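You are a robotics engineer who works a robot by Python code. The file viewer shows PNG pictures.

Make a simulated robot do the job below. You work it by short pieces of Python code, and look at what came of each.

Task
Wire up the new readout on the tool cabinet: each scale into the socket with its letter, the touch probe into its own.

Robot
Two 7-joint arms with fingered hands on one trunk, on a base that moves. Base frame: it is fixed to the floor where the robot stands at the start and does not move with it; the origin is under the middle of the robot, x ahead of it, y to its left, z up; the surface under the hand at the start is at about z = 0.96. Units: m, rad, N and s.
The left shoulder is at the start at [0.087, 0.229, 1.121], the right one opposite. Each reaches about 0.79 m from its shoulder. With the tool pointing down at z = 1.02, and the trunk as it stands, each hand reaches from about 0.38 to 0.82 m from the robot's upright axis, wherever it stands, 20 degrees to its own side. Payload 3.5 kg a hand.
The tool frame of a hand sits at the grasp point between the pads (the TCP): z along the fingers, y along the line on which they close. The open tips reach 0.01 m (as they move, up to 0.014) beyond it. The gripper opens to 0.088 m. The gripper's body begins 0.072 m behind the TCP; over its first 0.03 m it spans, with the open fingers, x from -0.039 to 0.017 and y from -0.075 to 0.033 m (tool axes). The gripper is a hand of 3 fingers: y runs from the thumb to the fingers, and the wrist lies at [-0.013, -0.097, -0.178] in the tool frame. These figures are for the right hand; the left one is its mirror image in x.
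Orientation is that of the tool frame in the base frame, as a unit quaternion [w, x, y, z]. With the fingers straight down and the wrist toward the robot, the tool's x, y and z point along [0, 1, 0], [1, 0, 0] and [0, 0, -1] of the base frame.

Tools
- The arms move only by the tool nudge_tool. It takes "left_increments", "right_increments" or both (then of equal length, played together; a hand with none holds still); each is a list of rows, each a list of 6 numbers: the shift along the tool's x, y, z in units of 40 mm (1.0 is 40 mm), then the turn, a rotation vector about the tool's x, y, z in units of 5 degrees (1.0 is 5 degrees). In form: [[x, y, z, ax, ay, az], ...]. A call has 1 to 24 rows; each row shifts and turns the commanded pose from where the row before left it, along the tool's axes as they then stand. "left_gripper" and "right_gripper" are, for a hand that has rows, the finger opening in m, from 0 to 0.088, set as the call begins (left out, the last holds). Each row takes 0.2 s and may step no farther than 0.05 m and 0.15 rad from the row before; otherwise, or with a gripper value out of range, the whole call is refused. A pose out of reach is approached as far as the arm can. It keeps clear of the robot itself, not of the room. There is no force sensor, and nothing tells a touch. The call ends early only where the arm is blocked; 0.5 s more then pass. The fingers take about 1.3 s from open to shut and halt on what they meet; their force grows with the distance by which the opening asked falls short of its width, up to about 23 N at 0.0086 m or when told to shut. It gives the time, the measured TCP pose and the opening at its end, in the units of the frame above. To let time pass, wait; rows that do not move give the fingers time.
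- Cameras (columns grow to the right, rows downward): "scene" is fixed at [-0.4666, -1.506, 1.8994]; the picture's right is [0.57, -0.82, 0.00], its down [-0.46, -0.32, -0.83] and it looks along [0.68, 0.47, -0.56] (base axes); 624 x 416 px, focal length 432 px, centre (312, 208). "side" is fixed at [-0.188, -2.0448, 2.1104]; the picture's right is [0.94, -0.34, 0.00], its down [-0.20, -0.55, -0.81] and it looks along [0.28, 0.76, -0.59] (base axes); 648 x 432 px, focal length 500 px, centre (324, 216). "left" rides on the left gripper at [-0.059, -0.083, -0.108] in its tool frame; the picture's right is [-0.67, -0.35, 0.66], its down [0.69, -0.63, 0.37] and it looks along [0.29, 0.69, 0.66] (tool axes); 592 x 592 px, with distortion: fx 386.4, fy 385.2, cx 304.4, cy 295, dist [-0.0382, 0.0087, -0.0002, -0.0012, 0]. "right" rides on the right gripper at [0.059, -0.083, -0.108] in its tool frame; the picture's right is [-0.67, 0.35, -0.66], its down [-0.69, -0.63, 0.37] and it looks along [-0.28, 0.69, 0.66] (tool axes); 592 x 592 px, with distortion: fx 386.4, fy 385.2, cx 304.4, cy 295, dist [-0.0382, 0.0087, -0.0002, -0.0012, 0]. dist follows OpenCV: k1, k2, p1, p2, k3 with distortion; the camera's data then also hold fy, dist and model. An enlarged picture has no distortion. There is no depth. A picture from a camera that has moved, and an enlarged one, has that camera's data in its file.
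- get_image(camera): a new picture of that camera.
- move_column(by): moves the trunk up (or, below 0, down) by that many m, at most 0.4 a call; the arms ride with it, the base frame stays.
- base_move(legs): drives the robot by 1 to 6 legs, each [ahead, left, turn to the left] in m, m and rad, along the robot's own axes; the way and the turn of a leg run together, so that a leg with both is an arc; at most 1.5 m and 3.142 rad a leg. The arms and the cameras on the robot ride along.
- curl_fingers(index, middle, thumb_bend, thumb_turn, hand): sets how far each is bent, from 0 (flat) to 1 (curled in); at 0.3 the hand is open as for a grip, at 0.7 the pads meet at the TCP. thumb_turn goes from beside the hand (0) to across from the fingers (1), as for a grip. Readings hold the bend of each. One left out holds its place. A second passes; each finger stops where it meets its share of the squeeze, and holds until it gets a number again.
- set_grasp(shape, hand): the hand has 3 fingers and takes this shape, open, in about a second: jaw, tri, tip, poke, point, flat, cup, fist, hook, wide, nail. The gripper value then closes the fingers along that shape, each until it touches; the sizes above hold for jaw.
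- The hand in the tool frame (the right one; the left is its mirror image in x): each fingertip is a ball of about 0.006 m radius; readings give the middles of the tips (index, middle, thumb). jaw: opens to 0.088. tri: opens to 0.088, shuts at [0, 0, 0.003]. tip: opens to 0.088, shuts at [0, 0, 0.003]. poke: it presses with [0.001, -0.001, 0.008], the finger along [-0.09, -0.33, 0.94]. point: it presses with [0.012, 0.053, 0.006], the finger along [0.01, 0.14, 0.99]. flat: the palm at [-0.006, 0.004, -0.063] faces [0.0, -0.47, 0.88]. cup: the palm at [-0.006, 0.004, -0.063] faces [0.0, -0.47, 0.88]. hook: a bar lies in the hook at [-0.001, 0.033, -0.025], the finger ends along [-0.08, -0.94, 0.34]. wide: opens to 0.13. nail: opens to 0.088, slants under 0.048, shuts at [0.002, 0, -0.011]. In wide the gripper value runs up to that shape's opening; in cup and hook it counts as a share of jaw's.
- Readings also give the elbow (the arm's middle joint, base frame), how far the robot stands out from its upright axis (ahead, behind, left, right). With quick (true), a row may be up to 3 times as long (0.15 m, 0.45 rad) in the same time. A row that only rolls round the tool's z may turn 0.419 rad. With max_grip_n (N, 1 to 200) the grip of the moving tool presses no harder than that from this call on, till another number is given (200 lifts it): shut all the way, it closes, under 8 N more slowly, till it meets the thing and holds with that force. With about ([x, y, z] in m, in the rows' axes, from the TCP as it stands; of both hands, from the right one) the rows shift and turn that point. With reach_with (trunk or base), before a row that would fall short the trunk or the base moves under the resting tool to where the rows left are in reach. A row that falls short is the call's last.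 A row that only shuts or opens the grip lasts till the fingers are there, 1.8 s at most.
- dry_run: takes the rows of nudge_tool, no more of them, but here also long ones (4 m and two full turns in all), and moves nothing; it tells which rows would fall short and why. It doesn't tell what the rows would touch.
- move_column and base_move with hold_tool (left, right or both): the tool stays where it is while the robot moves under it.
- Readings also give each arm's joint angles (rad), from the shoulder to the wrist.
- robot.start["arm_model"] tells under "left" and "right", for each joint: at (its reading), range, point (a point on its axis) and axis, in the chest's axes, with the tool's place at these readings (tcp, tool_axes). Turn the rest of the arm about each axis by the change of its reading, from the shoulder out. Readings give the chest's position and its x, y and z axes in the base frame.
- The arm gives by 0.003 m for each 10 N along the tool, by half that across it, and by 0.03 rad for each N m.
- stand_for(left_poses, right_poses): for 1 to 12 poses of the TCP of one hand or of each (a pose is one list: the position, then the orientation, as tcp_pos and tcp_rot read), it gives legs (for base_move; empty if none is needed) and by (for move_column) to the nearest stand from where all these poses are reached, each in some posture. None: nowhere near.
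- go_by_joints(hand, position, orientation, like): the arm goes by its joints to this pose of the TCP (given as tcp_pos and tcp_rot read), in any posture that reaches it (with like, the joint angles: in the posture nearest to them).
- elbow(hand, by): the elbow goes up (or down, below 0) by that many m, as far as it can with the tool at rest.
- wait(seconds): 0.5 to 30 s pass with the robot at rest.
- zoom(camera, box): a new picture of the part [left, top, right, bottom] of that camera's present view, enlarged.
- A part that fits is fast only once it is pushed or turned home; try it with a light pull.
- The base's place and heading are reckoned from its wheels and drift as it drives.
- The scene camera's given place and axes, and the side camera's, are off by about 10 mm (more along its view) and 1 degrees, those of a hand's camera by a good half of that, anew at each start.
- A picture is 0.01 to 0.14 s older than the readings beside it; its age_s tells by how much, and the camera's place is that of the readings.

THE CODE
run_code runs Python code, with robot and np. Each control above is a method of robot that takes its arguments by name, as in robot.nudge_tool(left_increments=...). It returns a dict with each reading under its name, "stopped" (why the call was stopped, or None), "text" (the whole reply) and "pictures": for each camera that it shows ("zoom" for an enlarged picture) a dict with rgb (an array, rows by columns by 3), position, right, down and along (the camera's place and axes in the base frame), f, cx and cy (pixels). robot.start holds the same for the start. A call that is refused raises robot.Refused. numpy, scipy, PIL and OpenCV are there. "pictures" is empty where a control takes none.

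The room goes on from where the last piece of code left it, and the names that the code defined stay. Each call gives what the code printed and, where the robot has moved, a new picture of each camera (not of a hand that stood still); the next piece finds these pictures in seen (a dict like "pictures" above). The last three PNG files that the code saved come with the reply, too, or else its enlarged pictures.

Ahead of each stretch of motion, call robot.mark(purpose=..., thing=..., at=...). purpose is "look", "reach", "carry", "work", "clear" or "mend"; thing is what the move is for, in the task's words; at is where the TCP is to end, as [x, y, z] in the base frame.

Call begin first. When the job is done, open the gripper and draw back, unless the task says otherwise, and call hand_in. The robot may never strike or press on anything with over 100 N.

Request:
begin()

```text
The code runs in /workdir/runs/start0.
clock: 0.0
left_tcp_pos: [0.4358, 0.2282, 1.3755]
left_tcp_rot: [0.001, 0.707, 0.707, -0.001]
left_gripper_width: 0.0877
left_shape: jaw
left_bend: [0.3, 0.3, 0.3, 0.97]
left_fingertips: [[-0.0054, 0.0489, 0.0019], [0.0095, 0.0502, 0.0035], [0.0001, -0.05, 0.0003]]
left_joint angles: [2.677, 1.234, -1.353, 1.312, 2.754, -2.464, 1.66]
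left_elbow: [0.2174, 0.3939, 1.3404]
right_tcp_pos: [0.3352, -0.0672, 1.3452]
right_tcp_rot: [-0.001, 0.707, 0.707, -0.001]
right_gripper_width: 0.0872
right_shape: jaw
right_bend: [0.3, 0.3, 0.3, 0.97]
right_fingertips: [[0.0048, 0.0493, 0.002], [-0.0094, 0.0491, 0.0034], [0.0003, -0.0497, 0.0007]]
right_joint angles: [2.866, 1.021, -1.384, 1.585, -1.977, 2.347, -2.772]
right_elbow: [0.2016, -0.3277, 1.3856]
trunk travel left (down, up): [-0.175, 0.28]
robot x, y, heading: [-0.0029, -0.0013, 0.002]
stands out: [0.5, 0.23, 0.458, 0.393]
chest position: [0.0343, 0.0003, 1.0952]
chest axes: [[0.9782, -0.0001, -0.2076], [0.0, 1.0, -0.0005], [0.2076, 0.0005, 0.9782]]
at 0 s; pictures: scene, right, left, side
```

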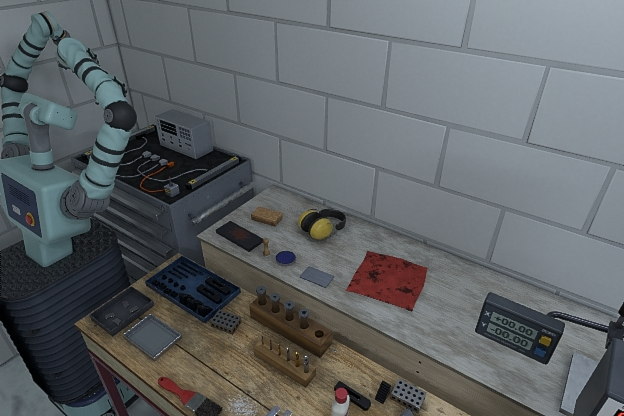

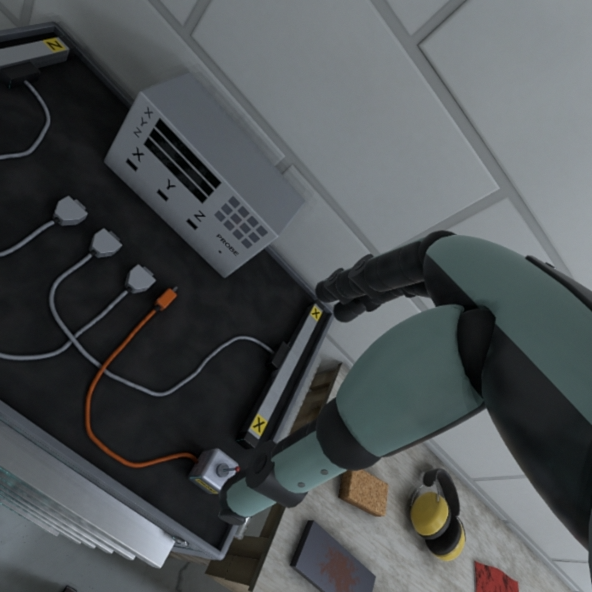

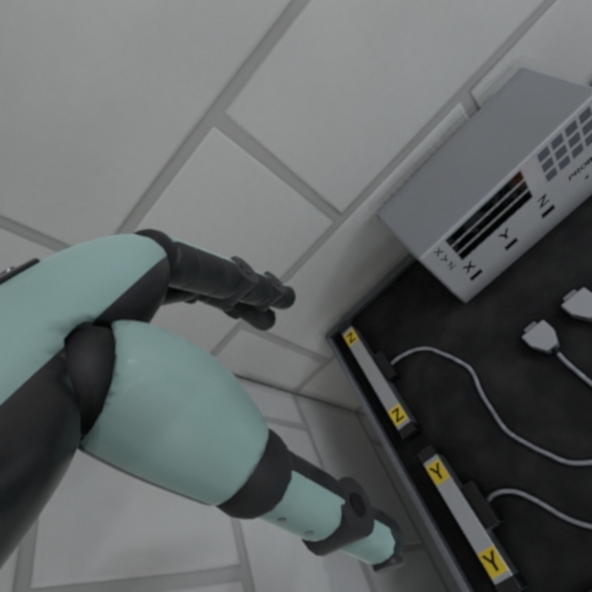

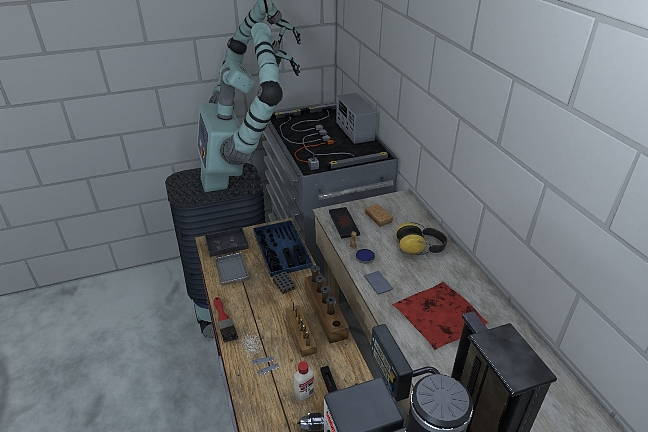

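```python
import numpy as np, cv2, json
from PIL import Image
print(robot.start.keys())
for k,v in robot.start.items():
    if k not in ('pictures','text'): print(k, v)
for c,p in robot.start['pictures'].items():
    print(c,{k:v for k,v in p.items() if k!='rgb'})
z1=robot.zoom(camera='right',box=[0,120,300,420])
z2=robot.zoom(camera='scene',box=[80,95,260,215])
z3=robot.zoom(camera='side',box=[260,85,410,185])
for z in (z1,z2,z3):
    print({k:(v if k!='rgb' else v.shape) for k,v in z['pictures']['zoom'].items()})
```

```text
dict_keys(['stopped', 'text', 'clock', 'left_tcp_pos', 'left_tcp_rot', 'left_gripper_width', 'left_shape', 'left_bend', 'left_fingertips', 'left_joint angles', 'left_elbow', 'right_tcp_pos', 'right_tcp_rot', 'right_gripper_width', 'right_shape', 'right_bend', 'right_fingertips', 'right_joint angles', 'right_elbow', 'trunk travel left (down, up)', 'robot x, y, heading', 'stands out', 'chest position', 'chest axes', 'pictures', 'arm_model'])
stopped None
clock 0.0
left_tcp_pos [0.4358, 0.2282, 1.3755]
left_tcp_rot [0.001, 0.707, 0.707, -0.001]
left_gripper_width 0.0877
left_shape jaw
left_bend [0.3, 0.3, 0.3, 0.97]
left_fingertips [[-0.0054, 0.0489, 0.0019], [0.0095, 0.0502, 0.0035], [0.0001, -0.05, 0.0003]]
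left_joint angles [2.677, 1.234, -1.353, 1.312, 2.754, -2.464, 1.66]
left_elbow [0.2174, 0.3939, 1.3404]
right_tcp_pos [0.3352, -0.0672, 1.3452]
right_tcp_rot [-0.001, 0.707, 0.707, -0.001]
right_gripper_width 0.0872
right_shape jaw
right_bend [0.3, 0.3, 0.3, 0.97]
right_fingertips [[0.0048, 0.0493, 0.002], [-0.0094, 0.0491, 0.0034], [0.0003, -0.0497, 0.0007]]
right_joint angles [2.866, 1.021, -1.384, 1.585, -1.977, 2.347, -2.772]
right_elbow [0.2016, -0.3277, 1.3856]
trunk travel left (down, up) [-0.175, 0.28]
robot x, y, heading [-0.0029, -0.0013, 0.002]
stands out [0.5, 0.23, 0.458, 0.393]
chest position [0.0343, 0.0003, 1.0952]
chest axes [[0.9782, -0.0001, -0.2076], [0.0, 1.0, -0.0005], [0.2076, 0.0005, 0.9782]]
arm_model {'left': {'at': [2.67734, 1.23447, -1.35193, 1.31284, 2.75396, -2.46475, 1.66016], 'range': [[-1.15192, 2.96706], [-0.40143, 2.56563], [-2.56563, 2.56563], [0.03491, 2.51327], [-2.86234, 2.86234], [-2.86234, 2.86234], [-3.00197, 3.00197]], 'point': [[0.0368, 0.1725, 0.0008], [0.0456, 0.2287, 0.0369], [0.0694, 0.2839, 0.1043], [0.1295, 0.3899, 0.2787], [0.1557, 0.3571, 0.365], [0.1981, 0.2388, 0.5133], [0.2397, 0.2388, 0.4773]], 'axis': [[0.0009, -0.9552, -0.296], [-0.8953, -0.1326, 0.4252], [-0.2639, -0.6111, -0.7463], [0.9519, -0.04, -0.3038], [-0.218, 0.6085, -0.763], [-0.9426, 0.0771, -0.3248], [-0.7561, 0.0003, 0.6545]], 'slides': [False, False, False, False, False, False, False], 'tcp': [0.3301, 0.2261, 0.3598], 'tool_axes': [[-0.0001, 1.0, -0.0006], [0.9777, 0.0002, 0.21], [0.21, -0.0006, -0.9777]]}, 'right': {'at': [2.86531, 1.02189, -1.38422, 1.58458, -1.97746, 2.34729, -2.77193], 'range': [[-1.15192, 2.96706], [-0.40143, 2.56563], [-2.56563, 2.56563], [0.03491, 2.51327], [-2.86234, 2.86234], [-2.86234, 2.86234], [-3.00197, 3.00197]], 'point':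 [[0.0368, -0.1735, 0.0006], [0.0421, -0.2294, 0.038], [0.0604, -0.2672, 0.118], [0.103, -0.3292, 0.317], [0.1084, -0.2578, 0.3807], [0.1073, -0.0809, 0.4615], [0.1488, -0.0809, 0.4254]], 'axis': [[-0.0007, -0.9555, 0.2951], [0.9628, -0.0804, -0.258], [0.2024, -0.4183, 0.8855], [-0.9793, -0.0888, 0.1819], [-0.0053, 0.9096, 0.4154], [0.1718, 0.8082, -0.5633], [0.7549, 0.0012, -0.6558]], 'slides': [False, False, False, False, False, False, False], 'tcp': [0.2391, -0.068, 0.3077], 'tool_axes': [[-0.0008, 1.0, 0.001], [0.9781, 0.0005, 0.2083], [0.2083, 0.0011, -0.9781]]}}
scene {'position': array([-0.4666, -1.506 ,  1.8994]), 'right': array([ 0.5656, -0.8247,  0.    ]), 'down': array([-0.463 , -0.3175, -0.8275]), 'along': array([ 0.6825,  0.468 , -0.5614]), 'f': 432.3, 'cx': 312.0, 'cy': 208.0, 'age_s': 0.09}
right {'position': array([ 0.2538, -0.0067,  1.4519]), 'right': array([ 0.3501, -0.6701,  0.6545]), 'down': array([-0.6308, -0.6852, -0.3642]), 'along': array([ 0.6925, -0.2854, -0.6625]), 'f': 386.4, 'cx': 304.4, 'cy': 295.0, 'fy': 385.2, 'dist': array([-0.0382,  0.0087, -0.0002, -0.0012,  0.    ]), 'model': 'radial', 'age_s': 0.078}
left {'position': array([0.3513, 0.1698, 1.4835]), 'right': array([-0.35  , -0.671 , -0.6536]), 'down': array([-0.6291,  0.6853, -0.3667]), 'along': array([ 0.694 ,  0.2829, -0.6621]), 'f': 386.4, 'cx': 304.4, 'cy': 295.0, 'fy': 385.2, 'dist': array([-0.0382,  0.0087, -0.0002, -0.0012,  0.    ]), 'model': 'radial', 'age_s': 0.096}
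side {'position': array([-0.188 , -2.0448,  2.1104]), 'right': array([ 0.9388, -0.3445,  0.    ]), 'down': array([-0.2035, -0.5545, -0.8069]), 'along': array([ 0.278 ,  0.7575, -0.5906]), 'f': 499.5, 'cx': 324.0, 'cy': 216.0, 'age_s': 0.085}
{'position': array([ 0.2538, -0.0067,  1.4519]), 'right': array([ 0.3501, -0.6701,  0.6545]), 'down': array([-0.6308, -0.6852, -0.3642]), 'along': array([ 0.6925, -0.2854, -0.6625]), 'f': 742.3, 'cx': 599.5, 'cy': 345.5, 'age_s': 0.078, 'rgb': (592, 592, 3)}
{'position': array([-0.4666, -1.506 ,  1.8994]), 'right': array([ 0.5656, -0.8247,  0.    ]), 'down': array([-0.463 , -0.3175, -0.8275]), 'along': array([ 0.6825,  0.468 , -0.5614]), 'f': 1498.6, 'cx': 804.3, 'cy': 391.7, 'age_s': 0.09, 'rgb': (416, 624, 3)}
{'position': array([-0.188 , -2.0448,  2.1104]), 'right': array([ 0.9388, -0.3445,  0.    ]), 'down': array([-0.2035, -0.5545, -0.8069]), 'along': array([ 0.278 ,  0.7575, -0.5906]), 'f': 2158.0, 'cx': 276.5, 'cy': 565.9, 'age_s': 0.085, 'rgb': (432, 648, 3)}
at 0 s; pictures: 002_zoom.png, 003_zoom.png, 004_zoom.png
```

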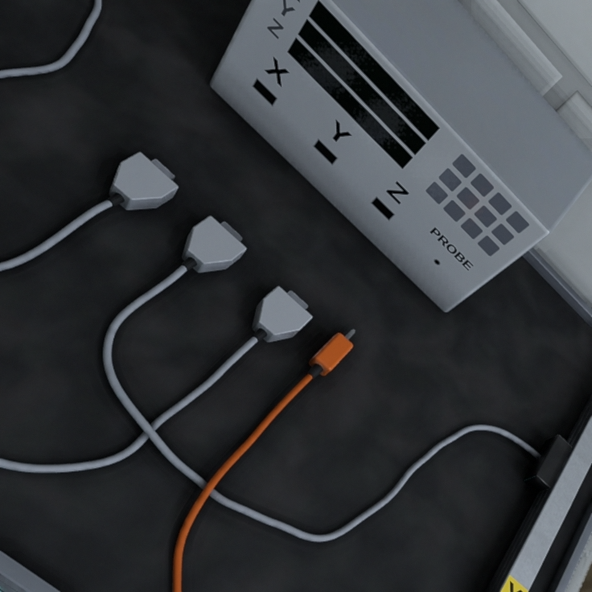

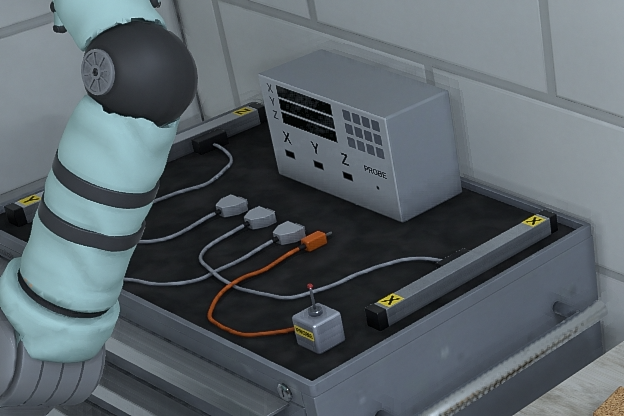

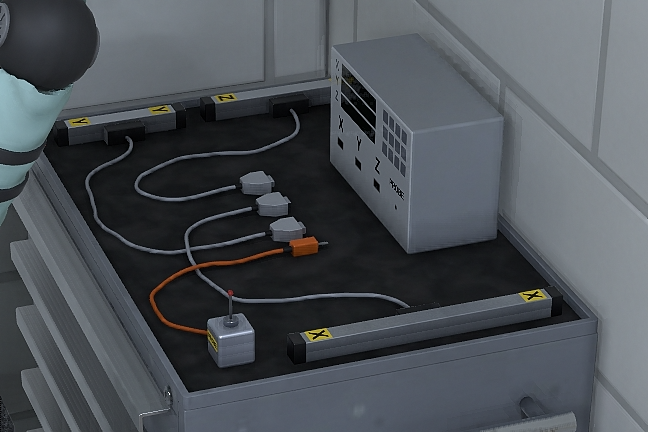

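```python
Z={}
def zoom(name,cam,box):
    z=robot.zoom(camera=cam,box=box)['pictures']['zoom']; Z[name]=z
    Image.fromarray(z['rgb']).save(name+'.png'); return z
zoom('r_plugs','right',[40,185,190,335])
zoom('r_sock','right',[100,135,250,285])
zoom('l_sock','left',[442,160,592,310])
```

```text
at 0 s; pictures: r_plugs.png, r_sock.png, l_sock.png
```

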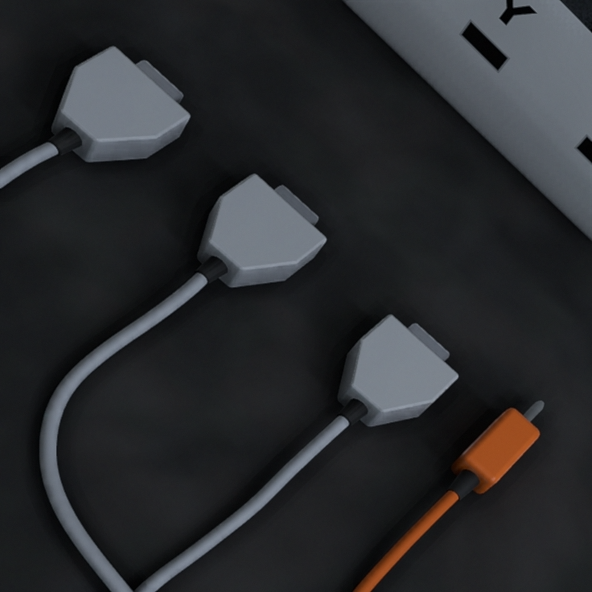

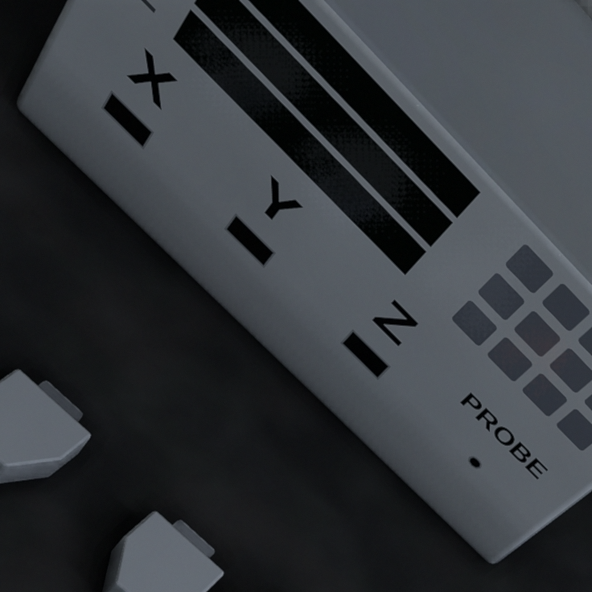

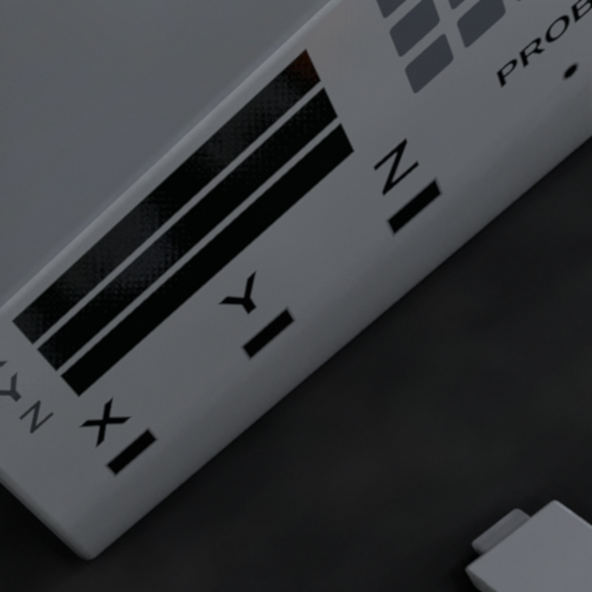

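```python
zoom('l_plugs','left',[492,265,592,365])
zoom('side_c','side',[303,108,363,158])
zoom('scene_c','scene',[135,125,210,175])
```

```text
at 0 s; pictures: l_plugs.png, side_c.png, scene_c.png
```

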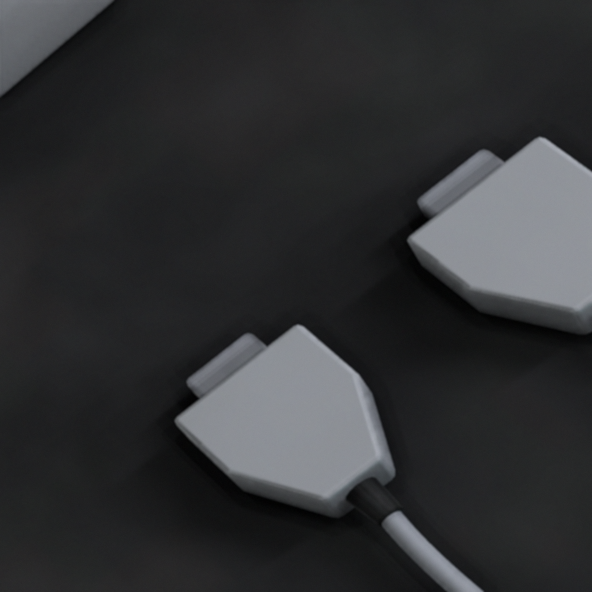

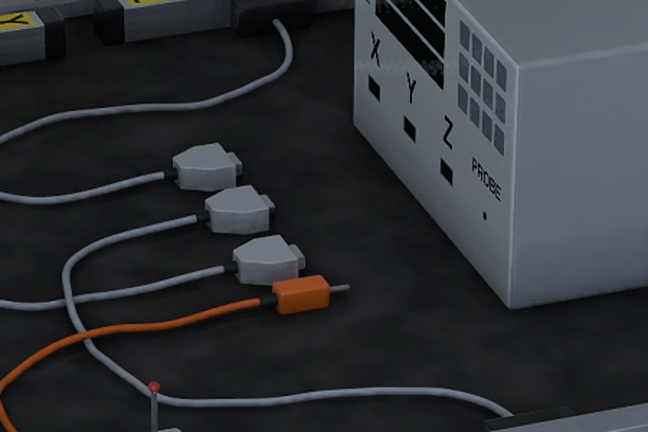

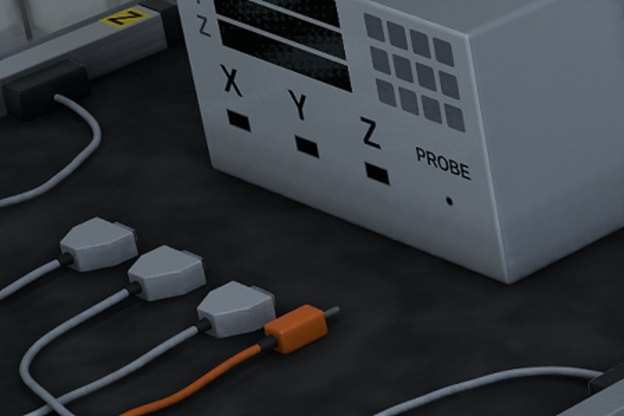

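```python
def ray(p,u,v):
    if 'dist' in p:
        K=np.array([[p['f'],0,p['cx']],[0,p.get('fy',p['f']),p['cy']],[0,0,1]])
        x,y=cv2.undistortPoints(np.array([[[u,v]]],float),K,np.array(p['dist']))[0,0]
    else: x=(u-p['cx'])/p['f']; y=(v-p['cy'])/p['f']
    d=p['along']+x*p['right']+y*p['down']; return np.array(p['position']),d/np.linalg.norm(d)
def proj(p,X):
    d=np.array(X)-p['position']; z=d@p['along']; x=d@p['right']/z; y=d@p['down']/z
    if 'dist' in p:
        k1,k2,p1,p2,k3=p['dist']; r=x*x+y*y; s=1+k1*r+k2*r*r
        x,y=x*s+2*p1*x*y+p2*(r+2*x*x), y*s+p1*(r+2*y*y)+2*p2*x*y
        return np.array([p['cx']+p['f']*x,p['cy']+p['fy']*y])
    return np.array([p['cx']+p['f']*x,p['cy']+p['f']*y])
def tri(obs):
    A=np.zeros((3,3));b=np.zeros(3);R=[]
    for p,u,v in obs:
        o,d=ray(Z[p] if isinstance(p,str) else p,u,v);M=np.eye(3)-np.outer(d,d);A+=M;b+=M@o;R.append((o,M))
    X=np.linalg.solve(A,b); return X,[round(float(np.linalg.norm(M@(X-o))),4) for o,M in R]
def onz(p,u,v,z):
    o,d=ray(Z[p] if isinstance(p,str) else p,u,v); return o+d*(z-o[2])/d[2]
np.set_printoptions(precision=4,suppress=True)
P={'sX':[('r_sock',127.5,120),('l_sock',132,452),('side_c',374.5,88),('scene_c',239,120)],
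'sY':[('r_sock',249.5,240),('l_sock',268.5,333),('side_c',410,128),('scene_c',307,147)],
'sZ':[('r_sock',365.5,355),('l_sock',414.5,206.5),('side_c',447,172),('scene_c',377,174)],
'sP':[('r_sock',475,462),('l_sock',570.5,71),('side_c',485,216),('scene_c',449.5,201)],
'cornerL':[('r_sock',18,103),('l_sock',91,559),('side_c',354,123),('scene_c',213,167)],
'p1_fl':[('r_plugs',113,46),('l_plugs',175,421),('side_c',217,142),('scene_c',97,217)],
'p1_fr':[('r_plugs',190,116),('l_plugs',299,324),('side_c',235,165),('scene_c',135,231)],
'p2_fl':[('r_plugs',255,174),('l_plugs',407,240),('side_c',251,185),('scene_c',164,245)],
'p2_fr':[('r_plugs',326,239),('l_plugs',541,137),('side_c',268,208),('scene_c',202,260)],
}
for k,o in P.items():
    print(k,'hands',*tri(o[:2]),'all',*tri(o), 'r+side',*tri([o[0],o[2]]))
```

```text
sX hands [0.6606 0.136  0.9893] [0.0086, 0.0086] all [0.6725 0.1339 1.0041] [0.0123, 0.026, 0.0198, 0.0186] r+side [0.6812 0.1331 0.9991] [0.0149, 0.0149]
sY hands [0.6576 0.077  0.993 ] [0.008, 0.008] all [0.6717 0.0754 1.0044] [0.0118, 0.0254, 0.0198, 0.0178] r+side [0.6801 0.0744 1.0001] [0.0148, 0.0148]
sZ hands [0.6554 0.0183 0.9953] [0.0076, 0.0076] all [0.671  0.0166 1.0041] [0.0113, 0.025, 0.0194, 0.0177] r+side [0.6792 0.0153 1.    ] [0.0145, 0.0145]
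sP hands [ 0.6524 -0.039   0.9991] [0.0073, 0.0073] all [ 0.6704 -0.042   1.0044] [0.0109, 0.0248, 0.0189, 0.0177] r+side [ 0.6783 -0.0433  1.0005] [0.0141, 0.0141]
cornerL hands [0.6606 0.1726 0.9521] [0.0095, 0.0095] all [0.6735 0.17   0.9656] [0.0115, 0.0269, 0.0203, 0.0178] r+side [0.6825 0.1692 0.9608] [0.0147, 0.0147]
p1_fl hands [0.5644 0.1522 0.9654] [0.0099, 0.0099] all [0.5768 0.1483 0.9813] [0.0118, 0.0272, 0.021, 0.0173] r+side [0.5849 0.1463 0.9763] [0.0152, 0.0152]
p1_fr hands [0.5634 0.1202 0.967 ] [0.0095, 0.0095] all [0.577  0.1169 0.9809] [0.0118, 0.0272, 0.0207, 0.018] r+side [0.5849 0.1152 0.9758] [0.0152, 0.0152]
p2_fl hands [0.563  0.0933 0.9676] [0.0095, 0.0095] all [0.5768 0.0904 0.9804] [0.0114, 0.0269, 0.021, 0.0171] r+side [0.5851 0.0882 0.9755] [0.015, 0.015]
p2_fr hands [0.5612 0.0619 0.9703] [0.009, 0.009] all [0.5764 0.0592 0.9804] [0.0111, 0.0266, 0.0205, 0.0175] r+side [0.5843 0.0573 0.9756] [0.0148, 0.0148]
at 0 s; pictures: none, as the robot has not moved
```

```python
from scipy.spatial.transform import Rotation as Rot
from scipy.optimize import least_squares
S=robot.start
sp=S['pictures']
print('left wall floor line',onz(sp['side'],0,297,0),onz(sp['side'],175,257,0))
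zt=0.98
for nm,pts in {'p2':[(255,174),(326,239),(285,262),(232,270),(209,245),(219,203)],'p1':[(113,46),(190,116),(148,140),(88,143),(63,119),(74,76)],'p3':[(390,314),(459,376),(420,401),(371,412),(350,388),(357,343)]}.items():
    Q=np.array([onz('r_plugs',u,v,0.975) for u,v in pts]); print(nm);print(Q)
zoom('r_p2','right',[76,213,136,273])
zoom('r_p3','right',[118,256,188,326])
zoom('r_sY','right',[140,172,190,222])
```

```text
left wall floor line [-1.2526  0.5617  0.    ] [-0.2482  0.573   0.    ]
p2
[[0.5674 0.087  0.975 ]
 [0.567  0.0566 0.975 ]
 [0.5494 0.059  0.975 ]
 [0.534  0.0672 0.975 ]
 [0.5354 0.0776 0.975 ]
 [0.5496 0.0862 0.975 ]]
p1
[[0.5676 0.1444 0.975 ]
 [0.5673 0.1136 0.975 ]
 [0.5497 0.1144 0.975 ]
 [0.5344 0.1233 0.975 ]
 [0.5351 0.1332 0.975 ]
 [0.5494 0.1424 0.975 ]]
p3
[[ 0.5616  0.0243  0.975 ]
 [ 0.5615 -0.0068  0.975 ]
 [ 0.5435 -0.0037  0.975 ]
 [ 0.5279  0.0048  0.975 ]
 [ 0.5296  0.0151  0.975 ]
 [ 0.5443  0.0243  0.975 ]]
at 0 s; pictures: r_p2.png, r_p3.png, r_sY.png
```

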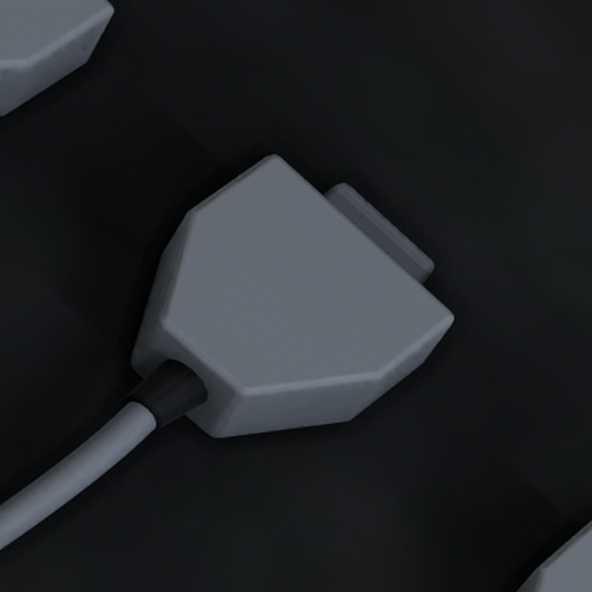

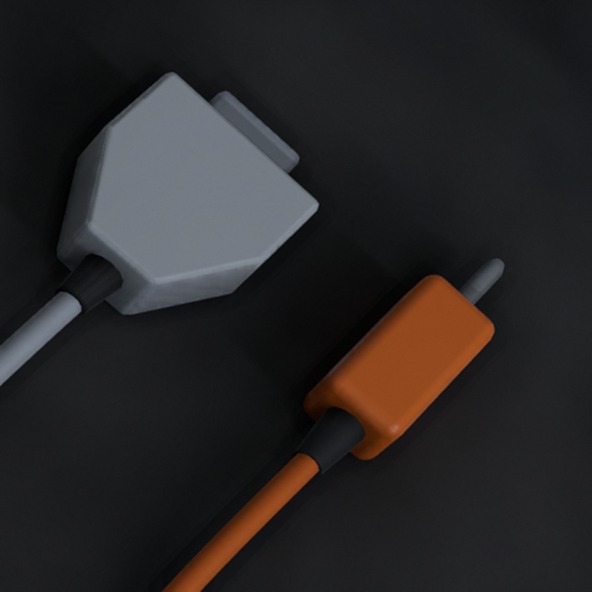

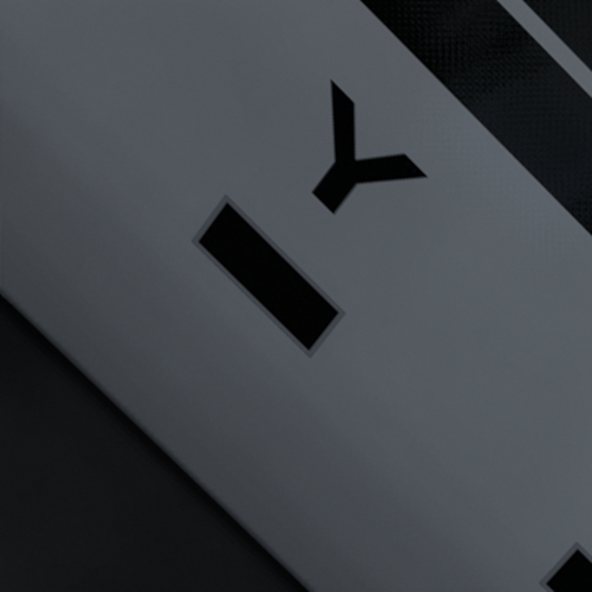

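```python
def q2R(q): return Rot.from_quat([q[1],q[2],q[3],q[0]]).as_matrix()
def R2q(R):
    q=Rot.from_matrix(R).as_quat(); return [q[3],q[0],q[1],q[2]]
def Rgrip(a_deg,yaw_deg=0):
    a=np.radians(a_deg)
    R=np.array([[np.cos(a),0,np.sin(a)],[0,-1,0],[np.sin(a),0,-np.cos(a)]]).T
    return Rot.from_euler('z',yaw_deg,degrees=True).as_matrix()@R
def rows_from(p,R,poses):
    rows=[]
    for p2,R2 in poses:
        s=R.T@(np.array(p2)-p)/0.04; r=Rot.from_matrix(R.T@R2).as_rotvec()/np.radians(5)
        rows.append([float(x) for x in (*s,*r)]); p,R=np.array(p2),R2
    return rows
CMD={'p':np.array(S['left_tcp_pos']),'R':q2R(S['left_tcp_rot'])}
Rg=Rgrip(20)
way=[((0.50,0.15,1.22),Rgrip(10,40)),((0.54,0.08,1.08),Rg),((0.555,0.075,0.975),Rg),((0.60,0.075,1.02),Rg),((0.655,0.135,1.005),Rg),((0.55,0.017,0.975),Rg),((0.655,0.075,1.005),Rg),((0.555,0.135,0.975),Rg),((0.655,0.017,1.005),Rg),((0.55,-0.03,0.975),Rg),((0.655,-0.042,1.005),Rg)]
r=robot.dry_run(left_increments=rows_from(CMD['p'],CMD['R'],way))
print(r['text'])
print(robot.stand_for(left_poses=[list(map(float,list(p)+R2q(R))) for p,R in way])['text'])
```

```text
every row is in reach
left fingertips at the last pose, as now bent (base frame): [[0.65, -0.092, 1.003], [0.664, -0.093, 1.007], [0.655, 0.007, 1.006]]
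legs: [[0.075, 0.0, 0.0]]
by: 0.0
at 0 s; pictures: scene, side
```

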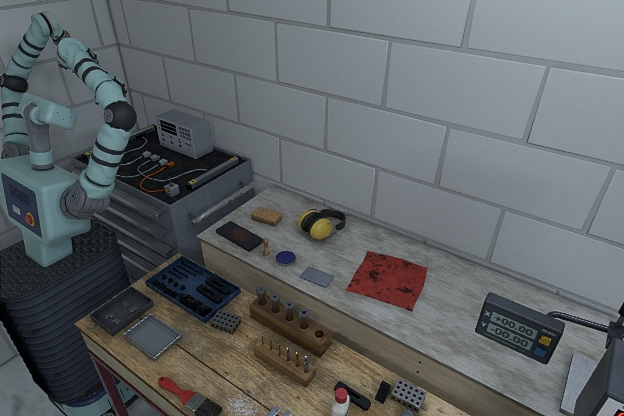

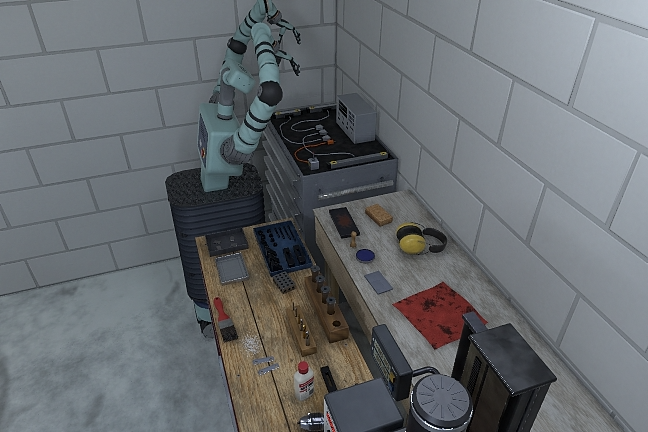

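```python
AM=S['arm_model']['left']
def fk(q,cp,cA):
    T=np.eye(4); pts=[]
    for i in range(7):
        a=np.array(AM['axis'][i]);a/=np.linalg.norm(a);p=np.array(AM['point'][i])
        pts.append((T@np.r_[p,1])[:3])
        Ti=np.eye(4);Ti[:3,:3]=Rot.from_rotvec(a*(q[i]-AM['at'][i])).as_matrix();Ti[:3,3]=p-Ti[:3,:3]@p;T=T@Ti
    C=np.array(cA).T
    return np.array(cp)+C@(T@np.r_[AM['tcp'],1])[:3], C@T[:3,:3]@np.array(AM['tool_axes']).T, np.array(cp)+np.array(pts)@C.T
cp,cA=S['chest position'],S['chest axes']
print(fk(AM['at'],cp,cA)[:2])
lo,hi=np.array(AM['range']).T
q=np.array(AM['at'])
from scipy.spatial.transform import Slerp
p0,R0=CMD['p'],CMD['R']
for p,R in way:
    sl=Slerp([0,1],Rot.from_matrix([R0,R]))
    for t in np.linspace(.1,1,10):
        pp=p0+(np.array(p)-p0)*t;RR=sl(t).as_matrix();q0=q.copy()
        def f(q):
            a,B,_=fk(q,cp,cA);return np.r_[(a-pp)*10,Rot.from_matrix(B.T@RR).as_rotvec(),0.01*(q-q0)]
        s=least_squares(f,q,bounds=(lo,hi));q=s.x
    P_=fk(q,cp,cA)[2]
    print(p,q.round(2),'err',np.abs(s.fun[:6]).max().round(4),'elbow',P_[3].round(2),'wrist',P_[5].round(2));p0,R0=np.array(p),R
print('cabinet front',onz('r_plugs',0,0,0.96),onz(sp['right'],0,405,0.97),onz(sp['right'],220,555,0.97))
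```

```text
(array([0.4319, 0.2265, 1.3785]), array([[-0.0002,  1.    ,  0.0025],
       [ 1.    ,  0.0002, -0.0011],
       [-0.0011,  0.0025, -1.    ]]))
(0.5, 0.15, 1.22) [ 1.98  1.19 -0.86  1.67  2.36 -1.88  0.73] err 0.0 elbow [0.31 0.41 1.23] wrist [0.42 0.21 1.4 ]
(0.54, 0.08, 1.08) [ 1.53  0.93 -0.66  1.71  2.13 -1.64 -0.08] err 0.0 elbow [0.36 0.39 1.11] wrist [0.49 0.18 1.25]
(0.555, 0.075, 0.975) [ 1.3   0.85 -0.68  1.75  1.89 -1.49 -0.21] err 0.0 elbow [0.35 0.39 1.04] wrist [0.51 0.17 1.15]
(0.6, 0.075, 1.02) [ 1.45  0.79 -0.67  1.49  2.   -1.58 -0.3 ] err 0.0 elbow [0.37 0.36 1.07] wrist [0.55 0.17 1.19]
(0.655, 0.135, 1.005) [ 1.45  0.77 -0.62  1.19  2.06 -1.63 -0.58] err 0.0 elbow [0.37 0.35 1.07] wrist [0.61 0.23 1.18]
(0.55, 0.017, 0.975) [ 1.38  0.72 -0.75  1.71  1.8  -1.48 -0.1 ] err 0.0 elbow [0.37 0.35 1.04] wrist [0.5  0.11 1.15]
(0.655, 0.075, 1.005) [ 1.5   0.66 -0.66  1.17  1.97 -1.59 -0.51] err 0.0 elbow [0.38 0.32 1.07] wrist [0.61 0.17 1.18]
(0.555, 0.135, 0.975) [ 1.2   0.97 -0.59  1.76  2.   -1.52 -0.33] err 0.0 elbow [0.32 0.42 1.04] wrist [0.51 0.23 1.15]
(0.655, 0.017, 1.005) [ 1.57  0.53 -0.7   1.1   1.9  -1.54 -0.47] err 0.0 elbow [0.39 0.28 1.08] wrist [0.61 0.11 1.18]
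(0.55, -0.03, 0.975) [ 1.44  0.6  -0.8   1.64  1.73 -1.47 -0.05] err 0.0 elbow [0.38 0.31 1.04] wrist [0.5  0.07 1.15]
(0.655, -0.042, 1.005) [ 1.64  0.39 -0.73  0.96  1.83 -1.49 -0.46] err 0.0 elbow [0.4  0.23 1.09] wrist [0.61 0.05 1.18]
cabinet front [0.5617 0.1783 0.96  ] [0.3382 0.0132 0.97  ] [ 0.3365 -0.2835  0.97  ]
at 0 s; pictures: none, as the robot has not moved
```

```python
from scipy.interpolate import CubicSpline, PchipInterpolator
LOG=[]
def plan(way,step=0.025,ang=0.10,nmin=2,n=None):
    P_=[CMD['p']]+[np.array(w[0],float) for w in way]; R_=[CMD['R']]+[w[1] for w in way]
    d=[max(np.linalg.norm(P_[i+1]-P_[i])/step,Rot.from_matrix(R_[i].T@R_[i+1]).magnitude()/ang,1e-3) for i in range(len(way))]
    s=np.r_[0,np.cumsum(d)]
    if n is None: n=int(min(24,max(nmin,np.ceil(s[-1]*1.25))))
    t=np.linspace(0,1,n+1)[1:]; u=(0.5*t+0.5*(3*t*t-2*t**3))*s[-1]; u[-1]=s[-1]
    f=PchipInterpolator(s,np.array(P_)); sl=Slerp(s,Rot.from_matrix(R_))
    return [(f(x),sl(min(x,s[-1])).as_matrix()) for x in u]
def report(r):
    p=np.array(r['left_tcp_pos']);R=q2R(r['left_tcp_rot'])
    print('t',r['clock'],'stopped',r['stopped'],'tcp',p,'err mm',((p-CMD['p'])*1000).round(1),'rot err deg',np.degrees(Rot.from_matrix(R@CMD['R'].T).as_rotvec()).round(2),'w',r['left_gripper_width'])
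    print(' elbow',r['left_elbow'],'q',r['left_joint angles'],'chest',r['chest position'],r['chest axes'][0],'base',r['robot x, y, heading'])
    print(' tips rel',(np.array(r['left_fingertips'])@R.T*1000).round(1).tolist(),'bend',r['left_bend'])
def move(way,grip=None,poses=None,**kw):
    ex={k:kw.pop(k) for k in ('max_grip_n',) if k in kw}
    poses=poses or plan(way,**kw)
    a=dict(left_increments=rows_from(CMD['p'],CMD['R'],poses),**ex)
    if grip is not None: a['left_gripper']=grip
    r=robot.nudge_tool(**a); CMD['p'],CMD['R']=np.array(poses[-1][0]),poses[-1][1]
    LOG.append(r); report(r); return r
robot.mark(purpose='reach',thing="X scale's plug",at=[0.555,0.075,0.972])
r=move([((0.505,0.125,1.19),Rgrip(14,40))],grip=0.06)
print(r['text']); print(r['pictures'].keys())
```

```text
t 3.5 stopped None tcp [0.5044 0.1235 1.1916] err mm [-0.6 -1.5  1.6] rot err deg [0.15 0.   0.06] w 0.0613
 elbow [0.3197, 0.4023, 1.2219] q [1.948, 1.14, -0.866, 1.772, 2.227, -1.838, 0.794] chest [0.0348, 0.0002, 1.095] [0.9781, -0.0001, -0.2082] base [-0.0029, -0.0013, 0.002]
 tips rel [[20.8, -30.1, -5.3], [30.5, -21.8, -0.5], [-23.2, 29.2, -2.7]] bend [0.42, 0.43, 0.42, 0.99]
clock: 3.5
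left_tcp_pos: [0.5044, 0.1235, 1.1916]
left_tcp_rot: [-0.043, 0.933, 0.34, 0.115]
left_gripper_width: 0.0613
left_shape: jaw
left_bend: [0.42, 0.43, 0.42, 0.99]
left_fingertips: [[-0.0046, 0.0364, 0.0042], [0.0089, 0.0363, 0.0027], [0.0003, -0.0373, 0.0029]]
left_joint angles: [1.948, 1.14, -0.866, 1.772, 2.227, -1.838, 0.794]
left_elbow: [0.3197, 0.4023, 1.2219]
right_tcp_pos: [0.3351, -0.0672, 1.3456]
right_tcp_rot: [-0.002, 0.707, 0.707, -0.001]
right_gripper_width: 0.0873
right_shape: jaw
right_bend: [0.3, 0.3, 0.3, 0.97]
right_fingertips: [[0.0048, 0.0493, 0.002], [-0.0094, 0.0491, 0.0034], [0.0003, -0.0497, 0.0007]]
right_joint angles: [2.868, 1.021, -1.386, 1.581, -1.977, 2.349, -2.775]
right_elbow: [0.2026, -0.3299, 1.3837]
left joints allow a turn about the tool's z of: [0.873, -2.269]
trunk travel left (down, up): [-0.175, 0.28]
robot x, y, heading: [-0.0029, -0.0013, 0.002]
stands out: [0.55, 0.23, 0.476, 0.392]
chest position: [0.0348, 0.0002, 1.095]
chest axes: [[0.9781, -0.0001, -0.2082], [0.0, 1.0, -0.0003], [0.2082, 0.0003, 0.9781]]
dict_keys([])
at 4 s; pictures: scene, left, side
```

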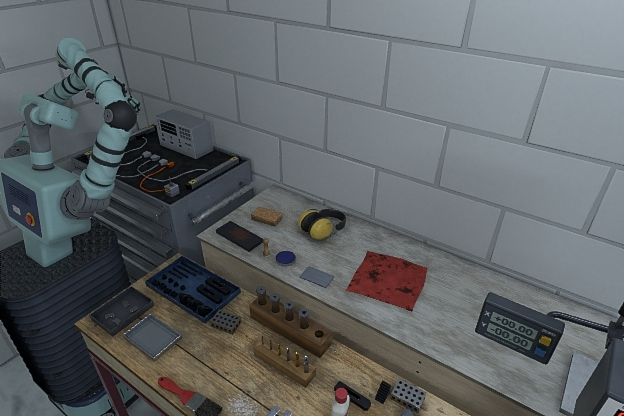

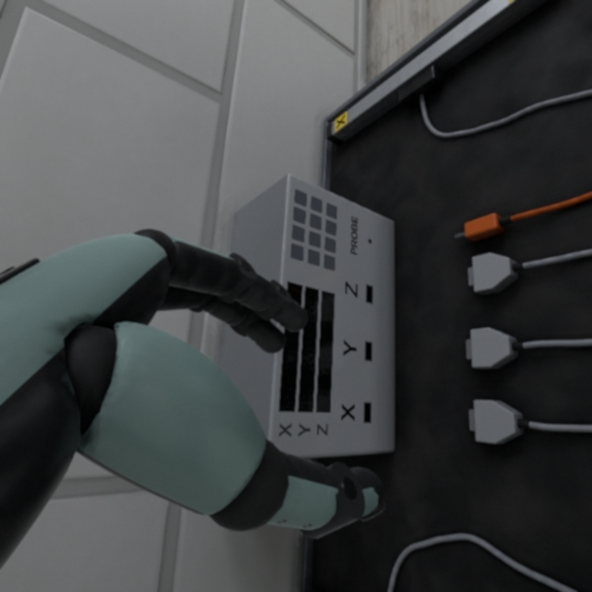

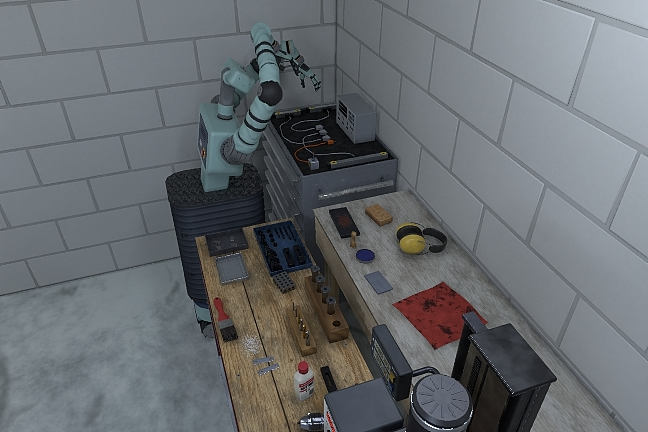

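```python
VIEWS={}
def grab(name,cam,boxes,r=None):
    L=[]
    for b in boxes:
        z=robot.zoom(camera=cam,box=[int(x) for x in b]); L.append(z['pictures']['zoom'])
    VIEWS[name]={'cam':cam,'z':L,'r':r}; return L
g=robot.get_image(camera='left'); full=g['pictures']['left']; print(g.keys())
print({k:v for k,v in full.items() if k!='rgb'})
for rr,pic in ((S,sp['left']),(LOG[-1],full)):
    R=q2R(rr['left_tcp_rot']);print(R.T@(pic['position']-rr['left_tcp_pos']),R.T@pic['right'],R.T@pic['down'],R.T@pic['along'])
L=grab('L1','left',[[270,170,418,318],[270,305,418,453],[440,190,560,310],[440,320,570,450]],LOG[-1]); VIEWS['L1']['full']=full
VIEWS['L0']={'cam':'left','z':[Z['l_sock'],Z['l_plugs']],'r':S,'full':sp['left']}
VIEWS['R0']={'cam':'right','z':[Z['r_sock'],Z['r_plugs']],'r':S,'full':sp['right']}
VIEWS['side']={'cam':'side','z':[Z['side_c']],'r':S,'full':sp['side']}
VIEWS['scene']={'cam':'scene','z':[Z['scene_c']],'r':S,'full':sp['scene']}
for i in (0,1,3): Image.fromarray(L[i]['rgb']).save(f'a{i}.png')
```

```text
dict_keys(['stopped', 'text', 'taken', 'pictures'])
{'position': array([0.3861, 0.1345, 1.2819]), 'right': array([-0.6028, -0.0486, -0.7964]), 'down': array([ 0.1707,  0.9672, -0.1881]), 'along': array([ 0.7794, -0.2493, -0.5748]), 'f': 386.4, 'cx': 304.4, 'cy': 295.0, 'fy': 385.2, 'dist': array([-0.0382,  0.0087, -0.0002, -0.0012,  0.    ]), 'model': 'radial', 'age_s': 0.092}
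[-0.0587 -0.0845 -0.1078] [-0.6691 -0.35    0.6555] [ 0.6863 -0.6291  0.3648] [0.2848 0.694  0.6613]
[-0.059  -0.0847 -0.1077] [-0.6719 -0.3491  0.6531] [ 0.6843 -0.63    0.3671] [0.2833 0.6936 0.6623]
at 4 s; pictures: a0.png, a1.png, a3.png
```

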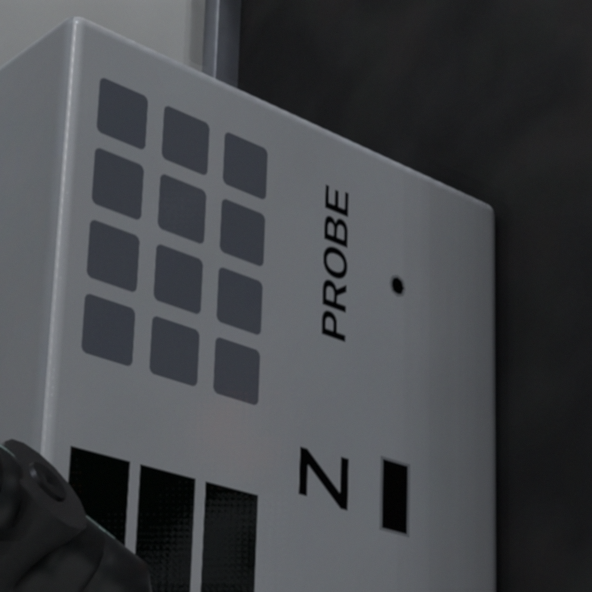

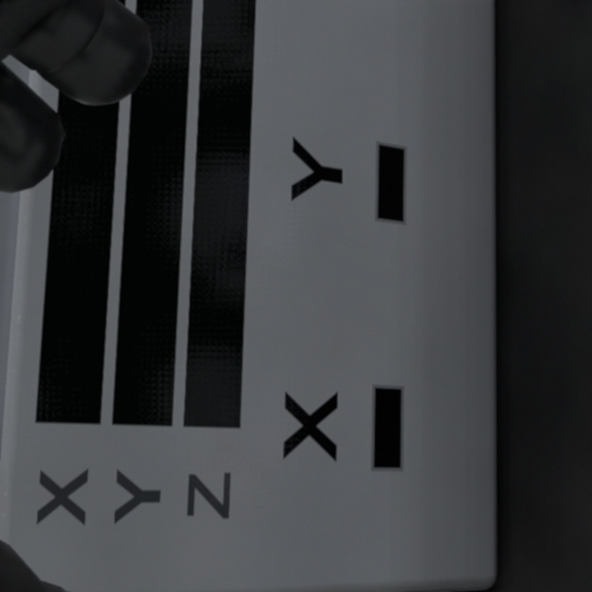

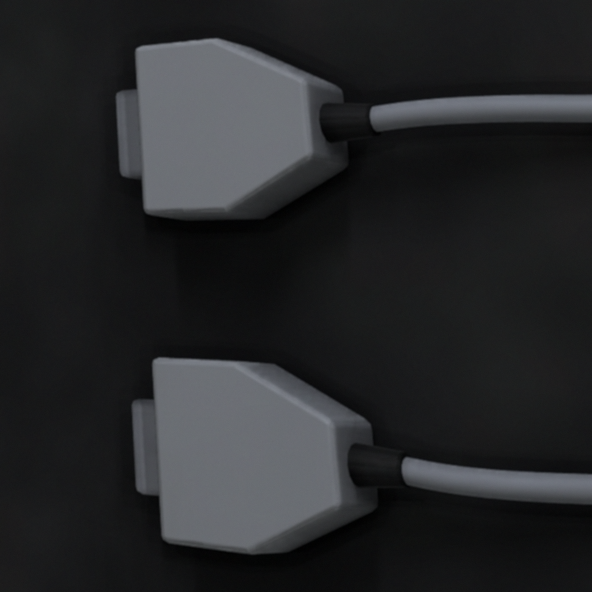

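```python
def sim(q,p0,R0,way,cp,cA,verbose=True):
    for p,R in way:
        sl=Slerp([0,1],Rot.from_matrix([R0,R]))
        for t in np.linspace(.1,1,10):
            pp=p0+(np.array(p)-p0)*t;RR=sl(t).as_matrix();q0=q.copy()
            def f(q):
                a,B,_=fk(q,cp,cA);return np.r_[(a-pp)*10,Rot.from_matrix(B.T@RR).as_rotvec(),0.01*(q-q0)]
            s=least_squares(f,q,bounds=(lo,hi));q=s.x
        P_=fk(q,cp,cA)[2]
        if verbose: print(p,q.round(2),'err',np.abs(s.fun[:6]).max().round(4),'elbow',P_[3].round(2))
        p0,R0=np.array(p),R
    return q
q=np.array(LOG[-1]['left_joint angles'])
def f(q):
    a,B,P_=fk(q,cp,cA);return np.r_[(a-CMD['p'])*10,Rot.from_matrix(B.T@CMD['R']).as_rotvec(),P_[3][2]-1.30]
q2=least_squares(f,q,bounds=(lo,hi)).x;print(q2,fk(q2,cp,cA)[2][3])
sim(q2,CMD['p'],CMD['R'],way[1:],cp,cA)
print('scale Y ends',onz(sp['left'],430,455,0.985),onz(sp['left'],505,585,0.985),'rim',onz(sp['left'],470,590,0.975))
# rectify onto plane
def rect(p,O,U,V,ext,res):
    us=np.arange(ext[0],ext[1],res);vs=np.arange(ext[2],ext[3],res)
    uu,vv=np.meshgrid(us,vs);X=O+uu[...,None]*U+vv[...,None]*V
    d=X-p['position'];z=d@p['along'];x=d@p['right']/z;y=d@p['down']/z
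    if 'dist' in p:
        k1,k2,p1,p2,k3=p['dist']; r=x*x+y*y; s=1+k1*r+k2*r*r
        x,y=x*s+2*p1*x*y+p2*(r+2*x*x), y*s+p1*(r+2*y*y)+2*p2*x*y
    mx=(p['cx']+p['f']*x-PIX).astype(np.float32);my=(p['cy']+p.get('fy',p['f'])*y-PIX).astype(np.float32)
    im=cv2.remap(p['rgb'],mx,my,cv2.INTER_LINEAR);h,w=p['rgb'].shape[:2]
    return im,(mx>=0)&(mx<=w-1)&(my>=0)&(my<=h-1),us,vs
PIX=0.5
ims=[]
for nm in ('L0','L1','R0'):
    acc=None
    for p in [VIEWS[nm]['full']]+VIEWS[nm]['z']:
        im,m,us,vs=rect(p,np.array([0.672,0,1.0]),np.array([0,-1.,0]),np.array([0,0,-1.]),(-0.2,0.1,-0.12,0.06),0.0005)
        if acc is None: acc=im
        else: acc[m]=im[m]
    ims.append(acc)
Image.fromarray(np.clip(np.vstack(ims)*1.6,0,255).astype(np.uint8)).save('rect.png')
```

```text
[ 2.4517  1.2648 -1.6096  1.7786  2.3092 -1.3311  0.4914] [0.2555 0.4062 1.3   ]
(0.54, 0.08, 1.08) [ 2.    1.16 -1.4   1.73  2.35 -1.08 -0.42] err 0.0 elbow [0.32 0.4  1.22]
(0.555, 0.075, 0.975) [ 1.82  1.1  -1.46  1.76  2.12 -0.86 -0.48] err 0.0 elbow [0.34 0.4  1.17]
(0.6, 0.075, 1.02) [ 1.86  1.01 -1.4   1.5   2.31 -1.04 -0.6 ] err 0.0 elbow [0.35 0.38 1.18]
(0.655, 0.135, 1.005) [ 1.77  0.97 -1.33  1.2   2.46 -1.19 -0.85] err 0.0 elbow [0.36 0.37 1.16]
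(0.55, 0.017, 0.975) [ 1.89  0.95 -1.51  1.73  2.02 -0.82 -0.33] err 0.0 elbow [0.36 0.36 1.18]
(0.655, 0.075, 1.005) [ 1.81  0.85 -1.35  1.18  2.38 -1.13 -0.76] err 0.0 elbow [0.37 0.34 1.16]
(0.555, 0.135, 0.975) [ 1.72  1.24 -1.39  1.78  2.22 -0.93 -0.63] err 0.0 elbow [0.31 0.44 1.16]
(0.655, 0.017, 1.005) [ 1.85  0.71 -1.37  1.11  2.33 -1.1  -0.69] err 0.0 elbow [0.39 0.3  1.16]
(0.55, -0.03, 0.975) [ 1.94  0.82 -1.53  1.65  1.98 -0.8  -0.25] err 0.0 elbow [0.37 0.32 1.19]
(0.655, -0.042, 1.005) [ 1.89  0.54 -1.37  0.97  2.3  -1.1  -0.64] err 0.0 elbow [0.39 0.25 1.16]
scale Y ends [0.5034 0.339  0.985 ] [0.3585 0.3447 0.985 ] rim [0.3695 0.3857 0.975 ]
at 4 s; pictures: rect.png
```

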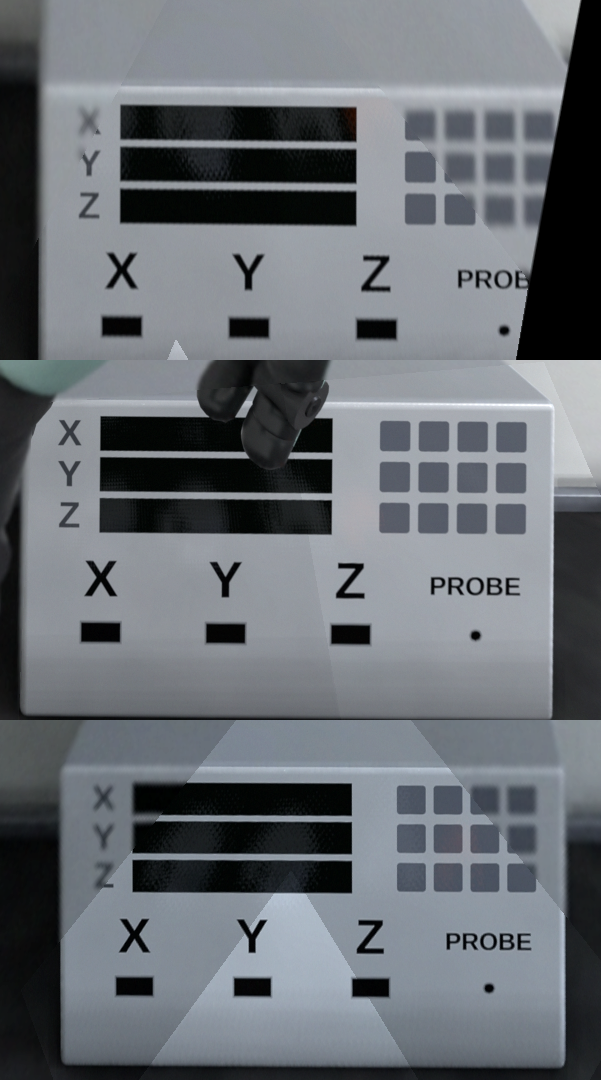

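```python
r=robot.elbow(hand='left',by=0.07); report(r)
r=move([((0.535,0.08,1.075),Rgrip(20,0))],grip=0.046)
```

```text
t 4.7 stopped None tcp [0.5036 0.1228 1.1924] err mm [-1.4 -2.2  2.4] rot err deg [0.15 0.   0.06] w 0.0613
 elbow [0.2668, 0.4105, 1.2873] q [2.347, 1.262, -1.452, 1.785, 2.286, -1.428, 0.562] chest [0.0342, -0.0003, 1.0957] [0.9786, 0.0, -0.2057] base [-0.0029, -0.0013, 0.002]
 tips rel [[20.8, -30.1, -5.3], [30.5, -21.8, -0.5], [-23.2, 29.2, -2.7]] bend [0.42, 0.43, 0.42, 0.99]
t 6.9 stopped None tcp [0.5363 0.0794 1.0764] err mm [ 1.3 -0.6  1.4] rot err deg [-0.07  0.08 -0.25] w 0.0465
 elbow [0.3217, 0.4096, 1.2059] q [1.892, 1.152, -1.255, 1.766, 2.278, -1.15, -0.332] chest [0.0335, -0.0004, 1.0974] [0.979, 0.0, -0.204] base [-0.0029, -0.0013, 0.002]
 tips rel [[-3.9, -29.6, -4.8], [9.4, -29.2, -0.1], [1.0, 29.6, -2.8]] bend [0.49, 0.49, 0.48, 1.0]
at 7 s; pictures: scene, left, side
```

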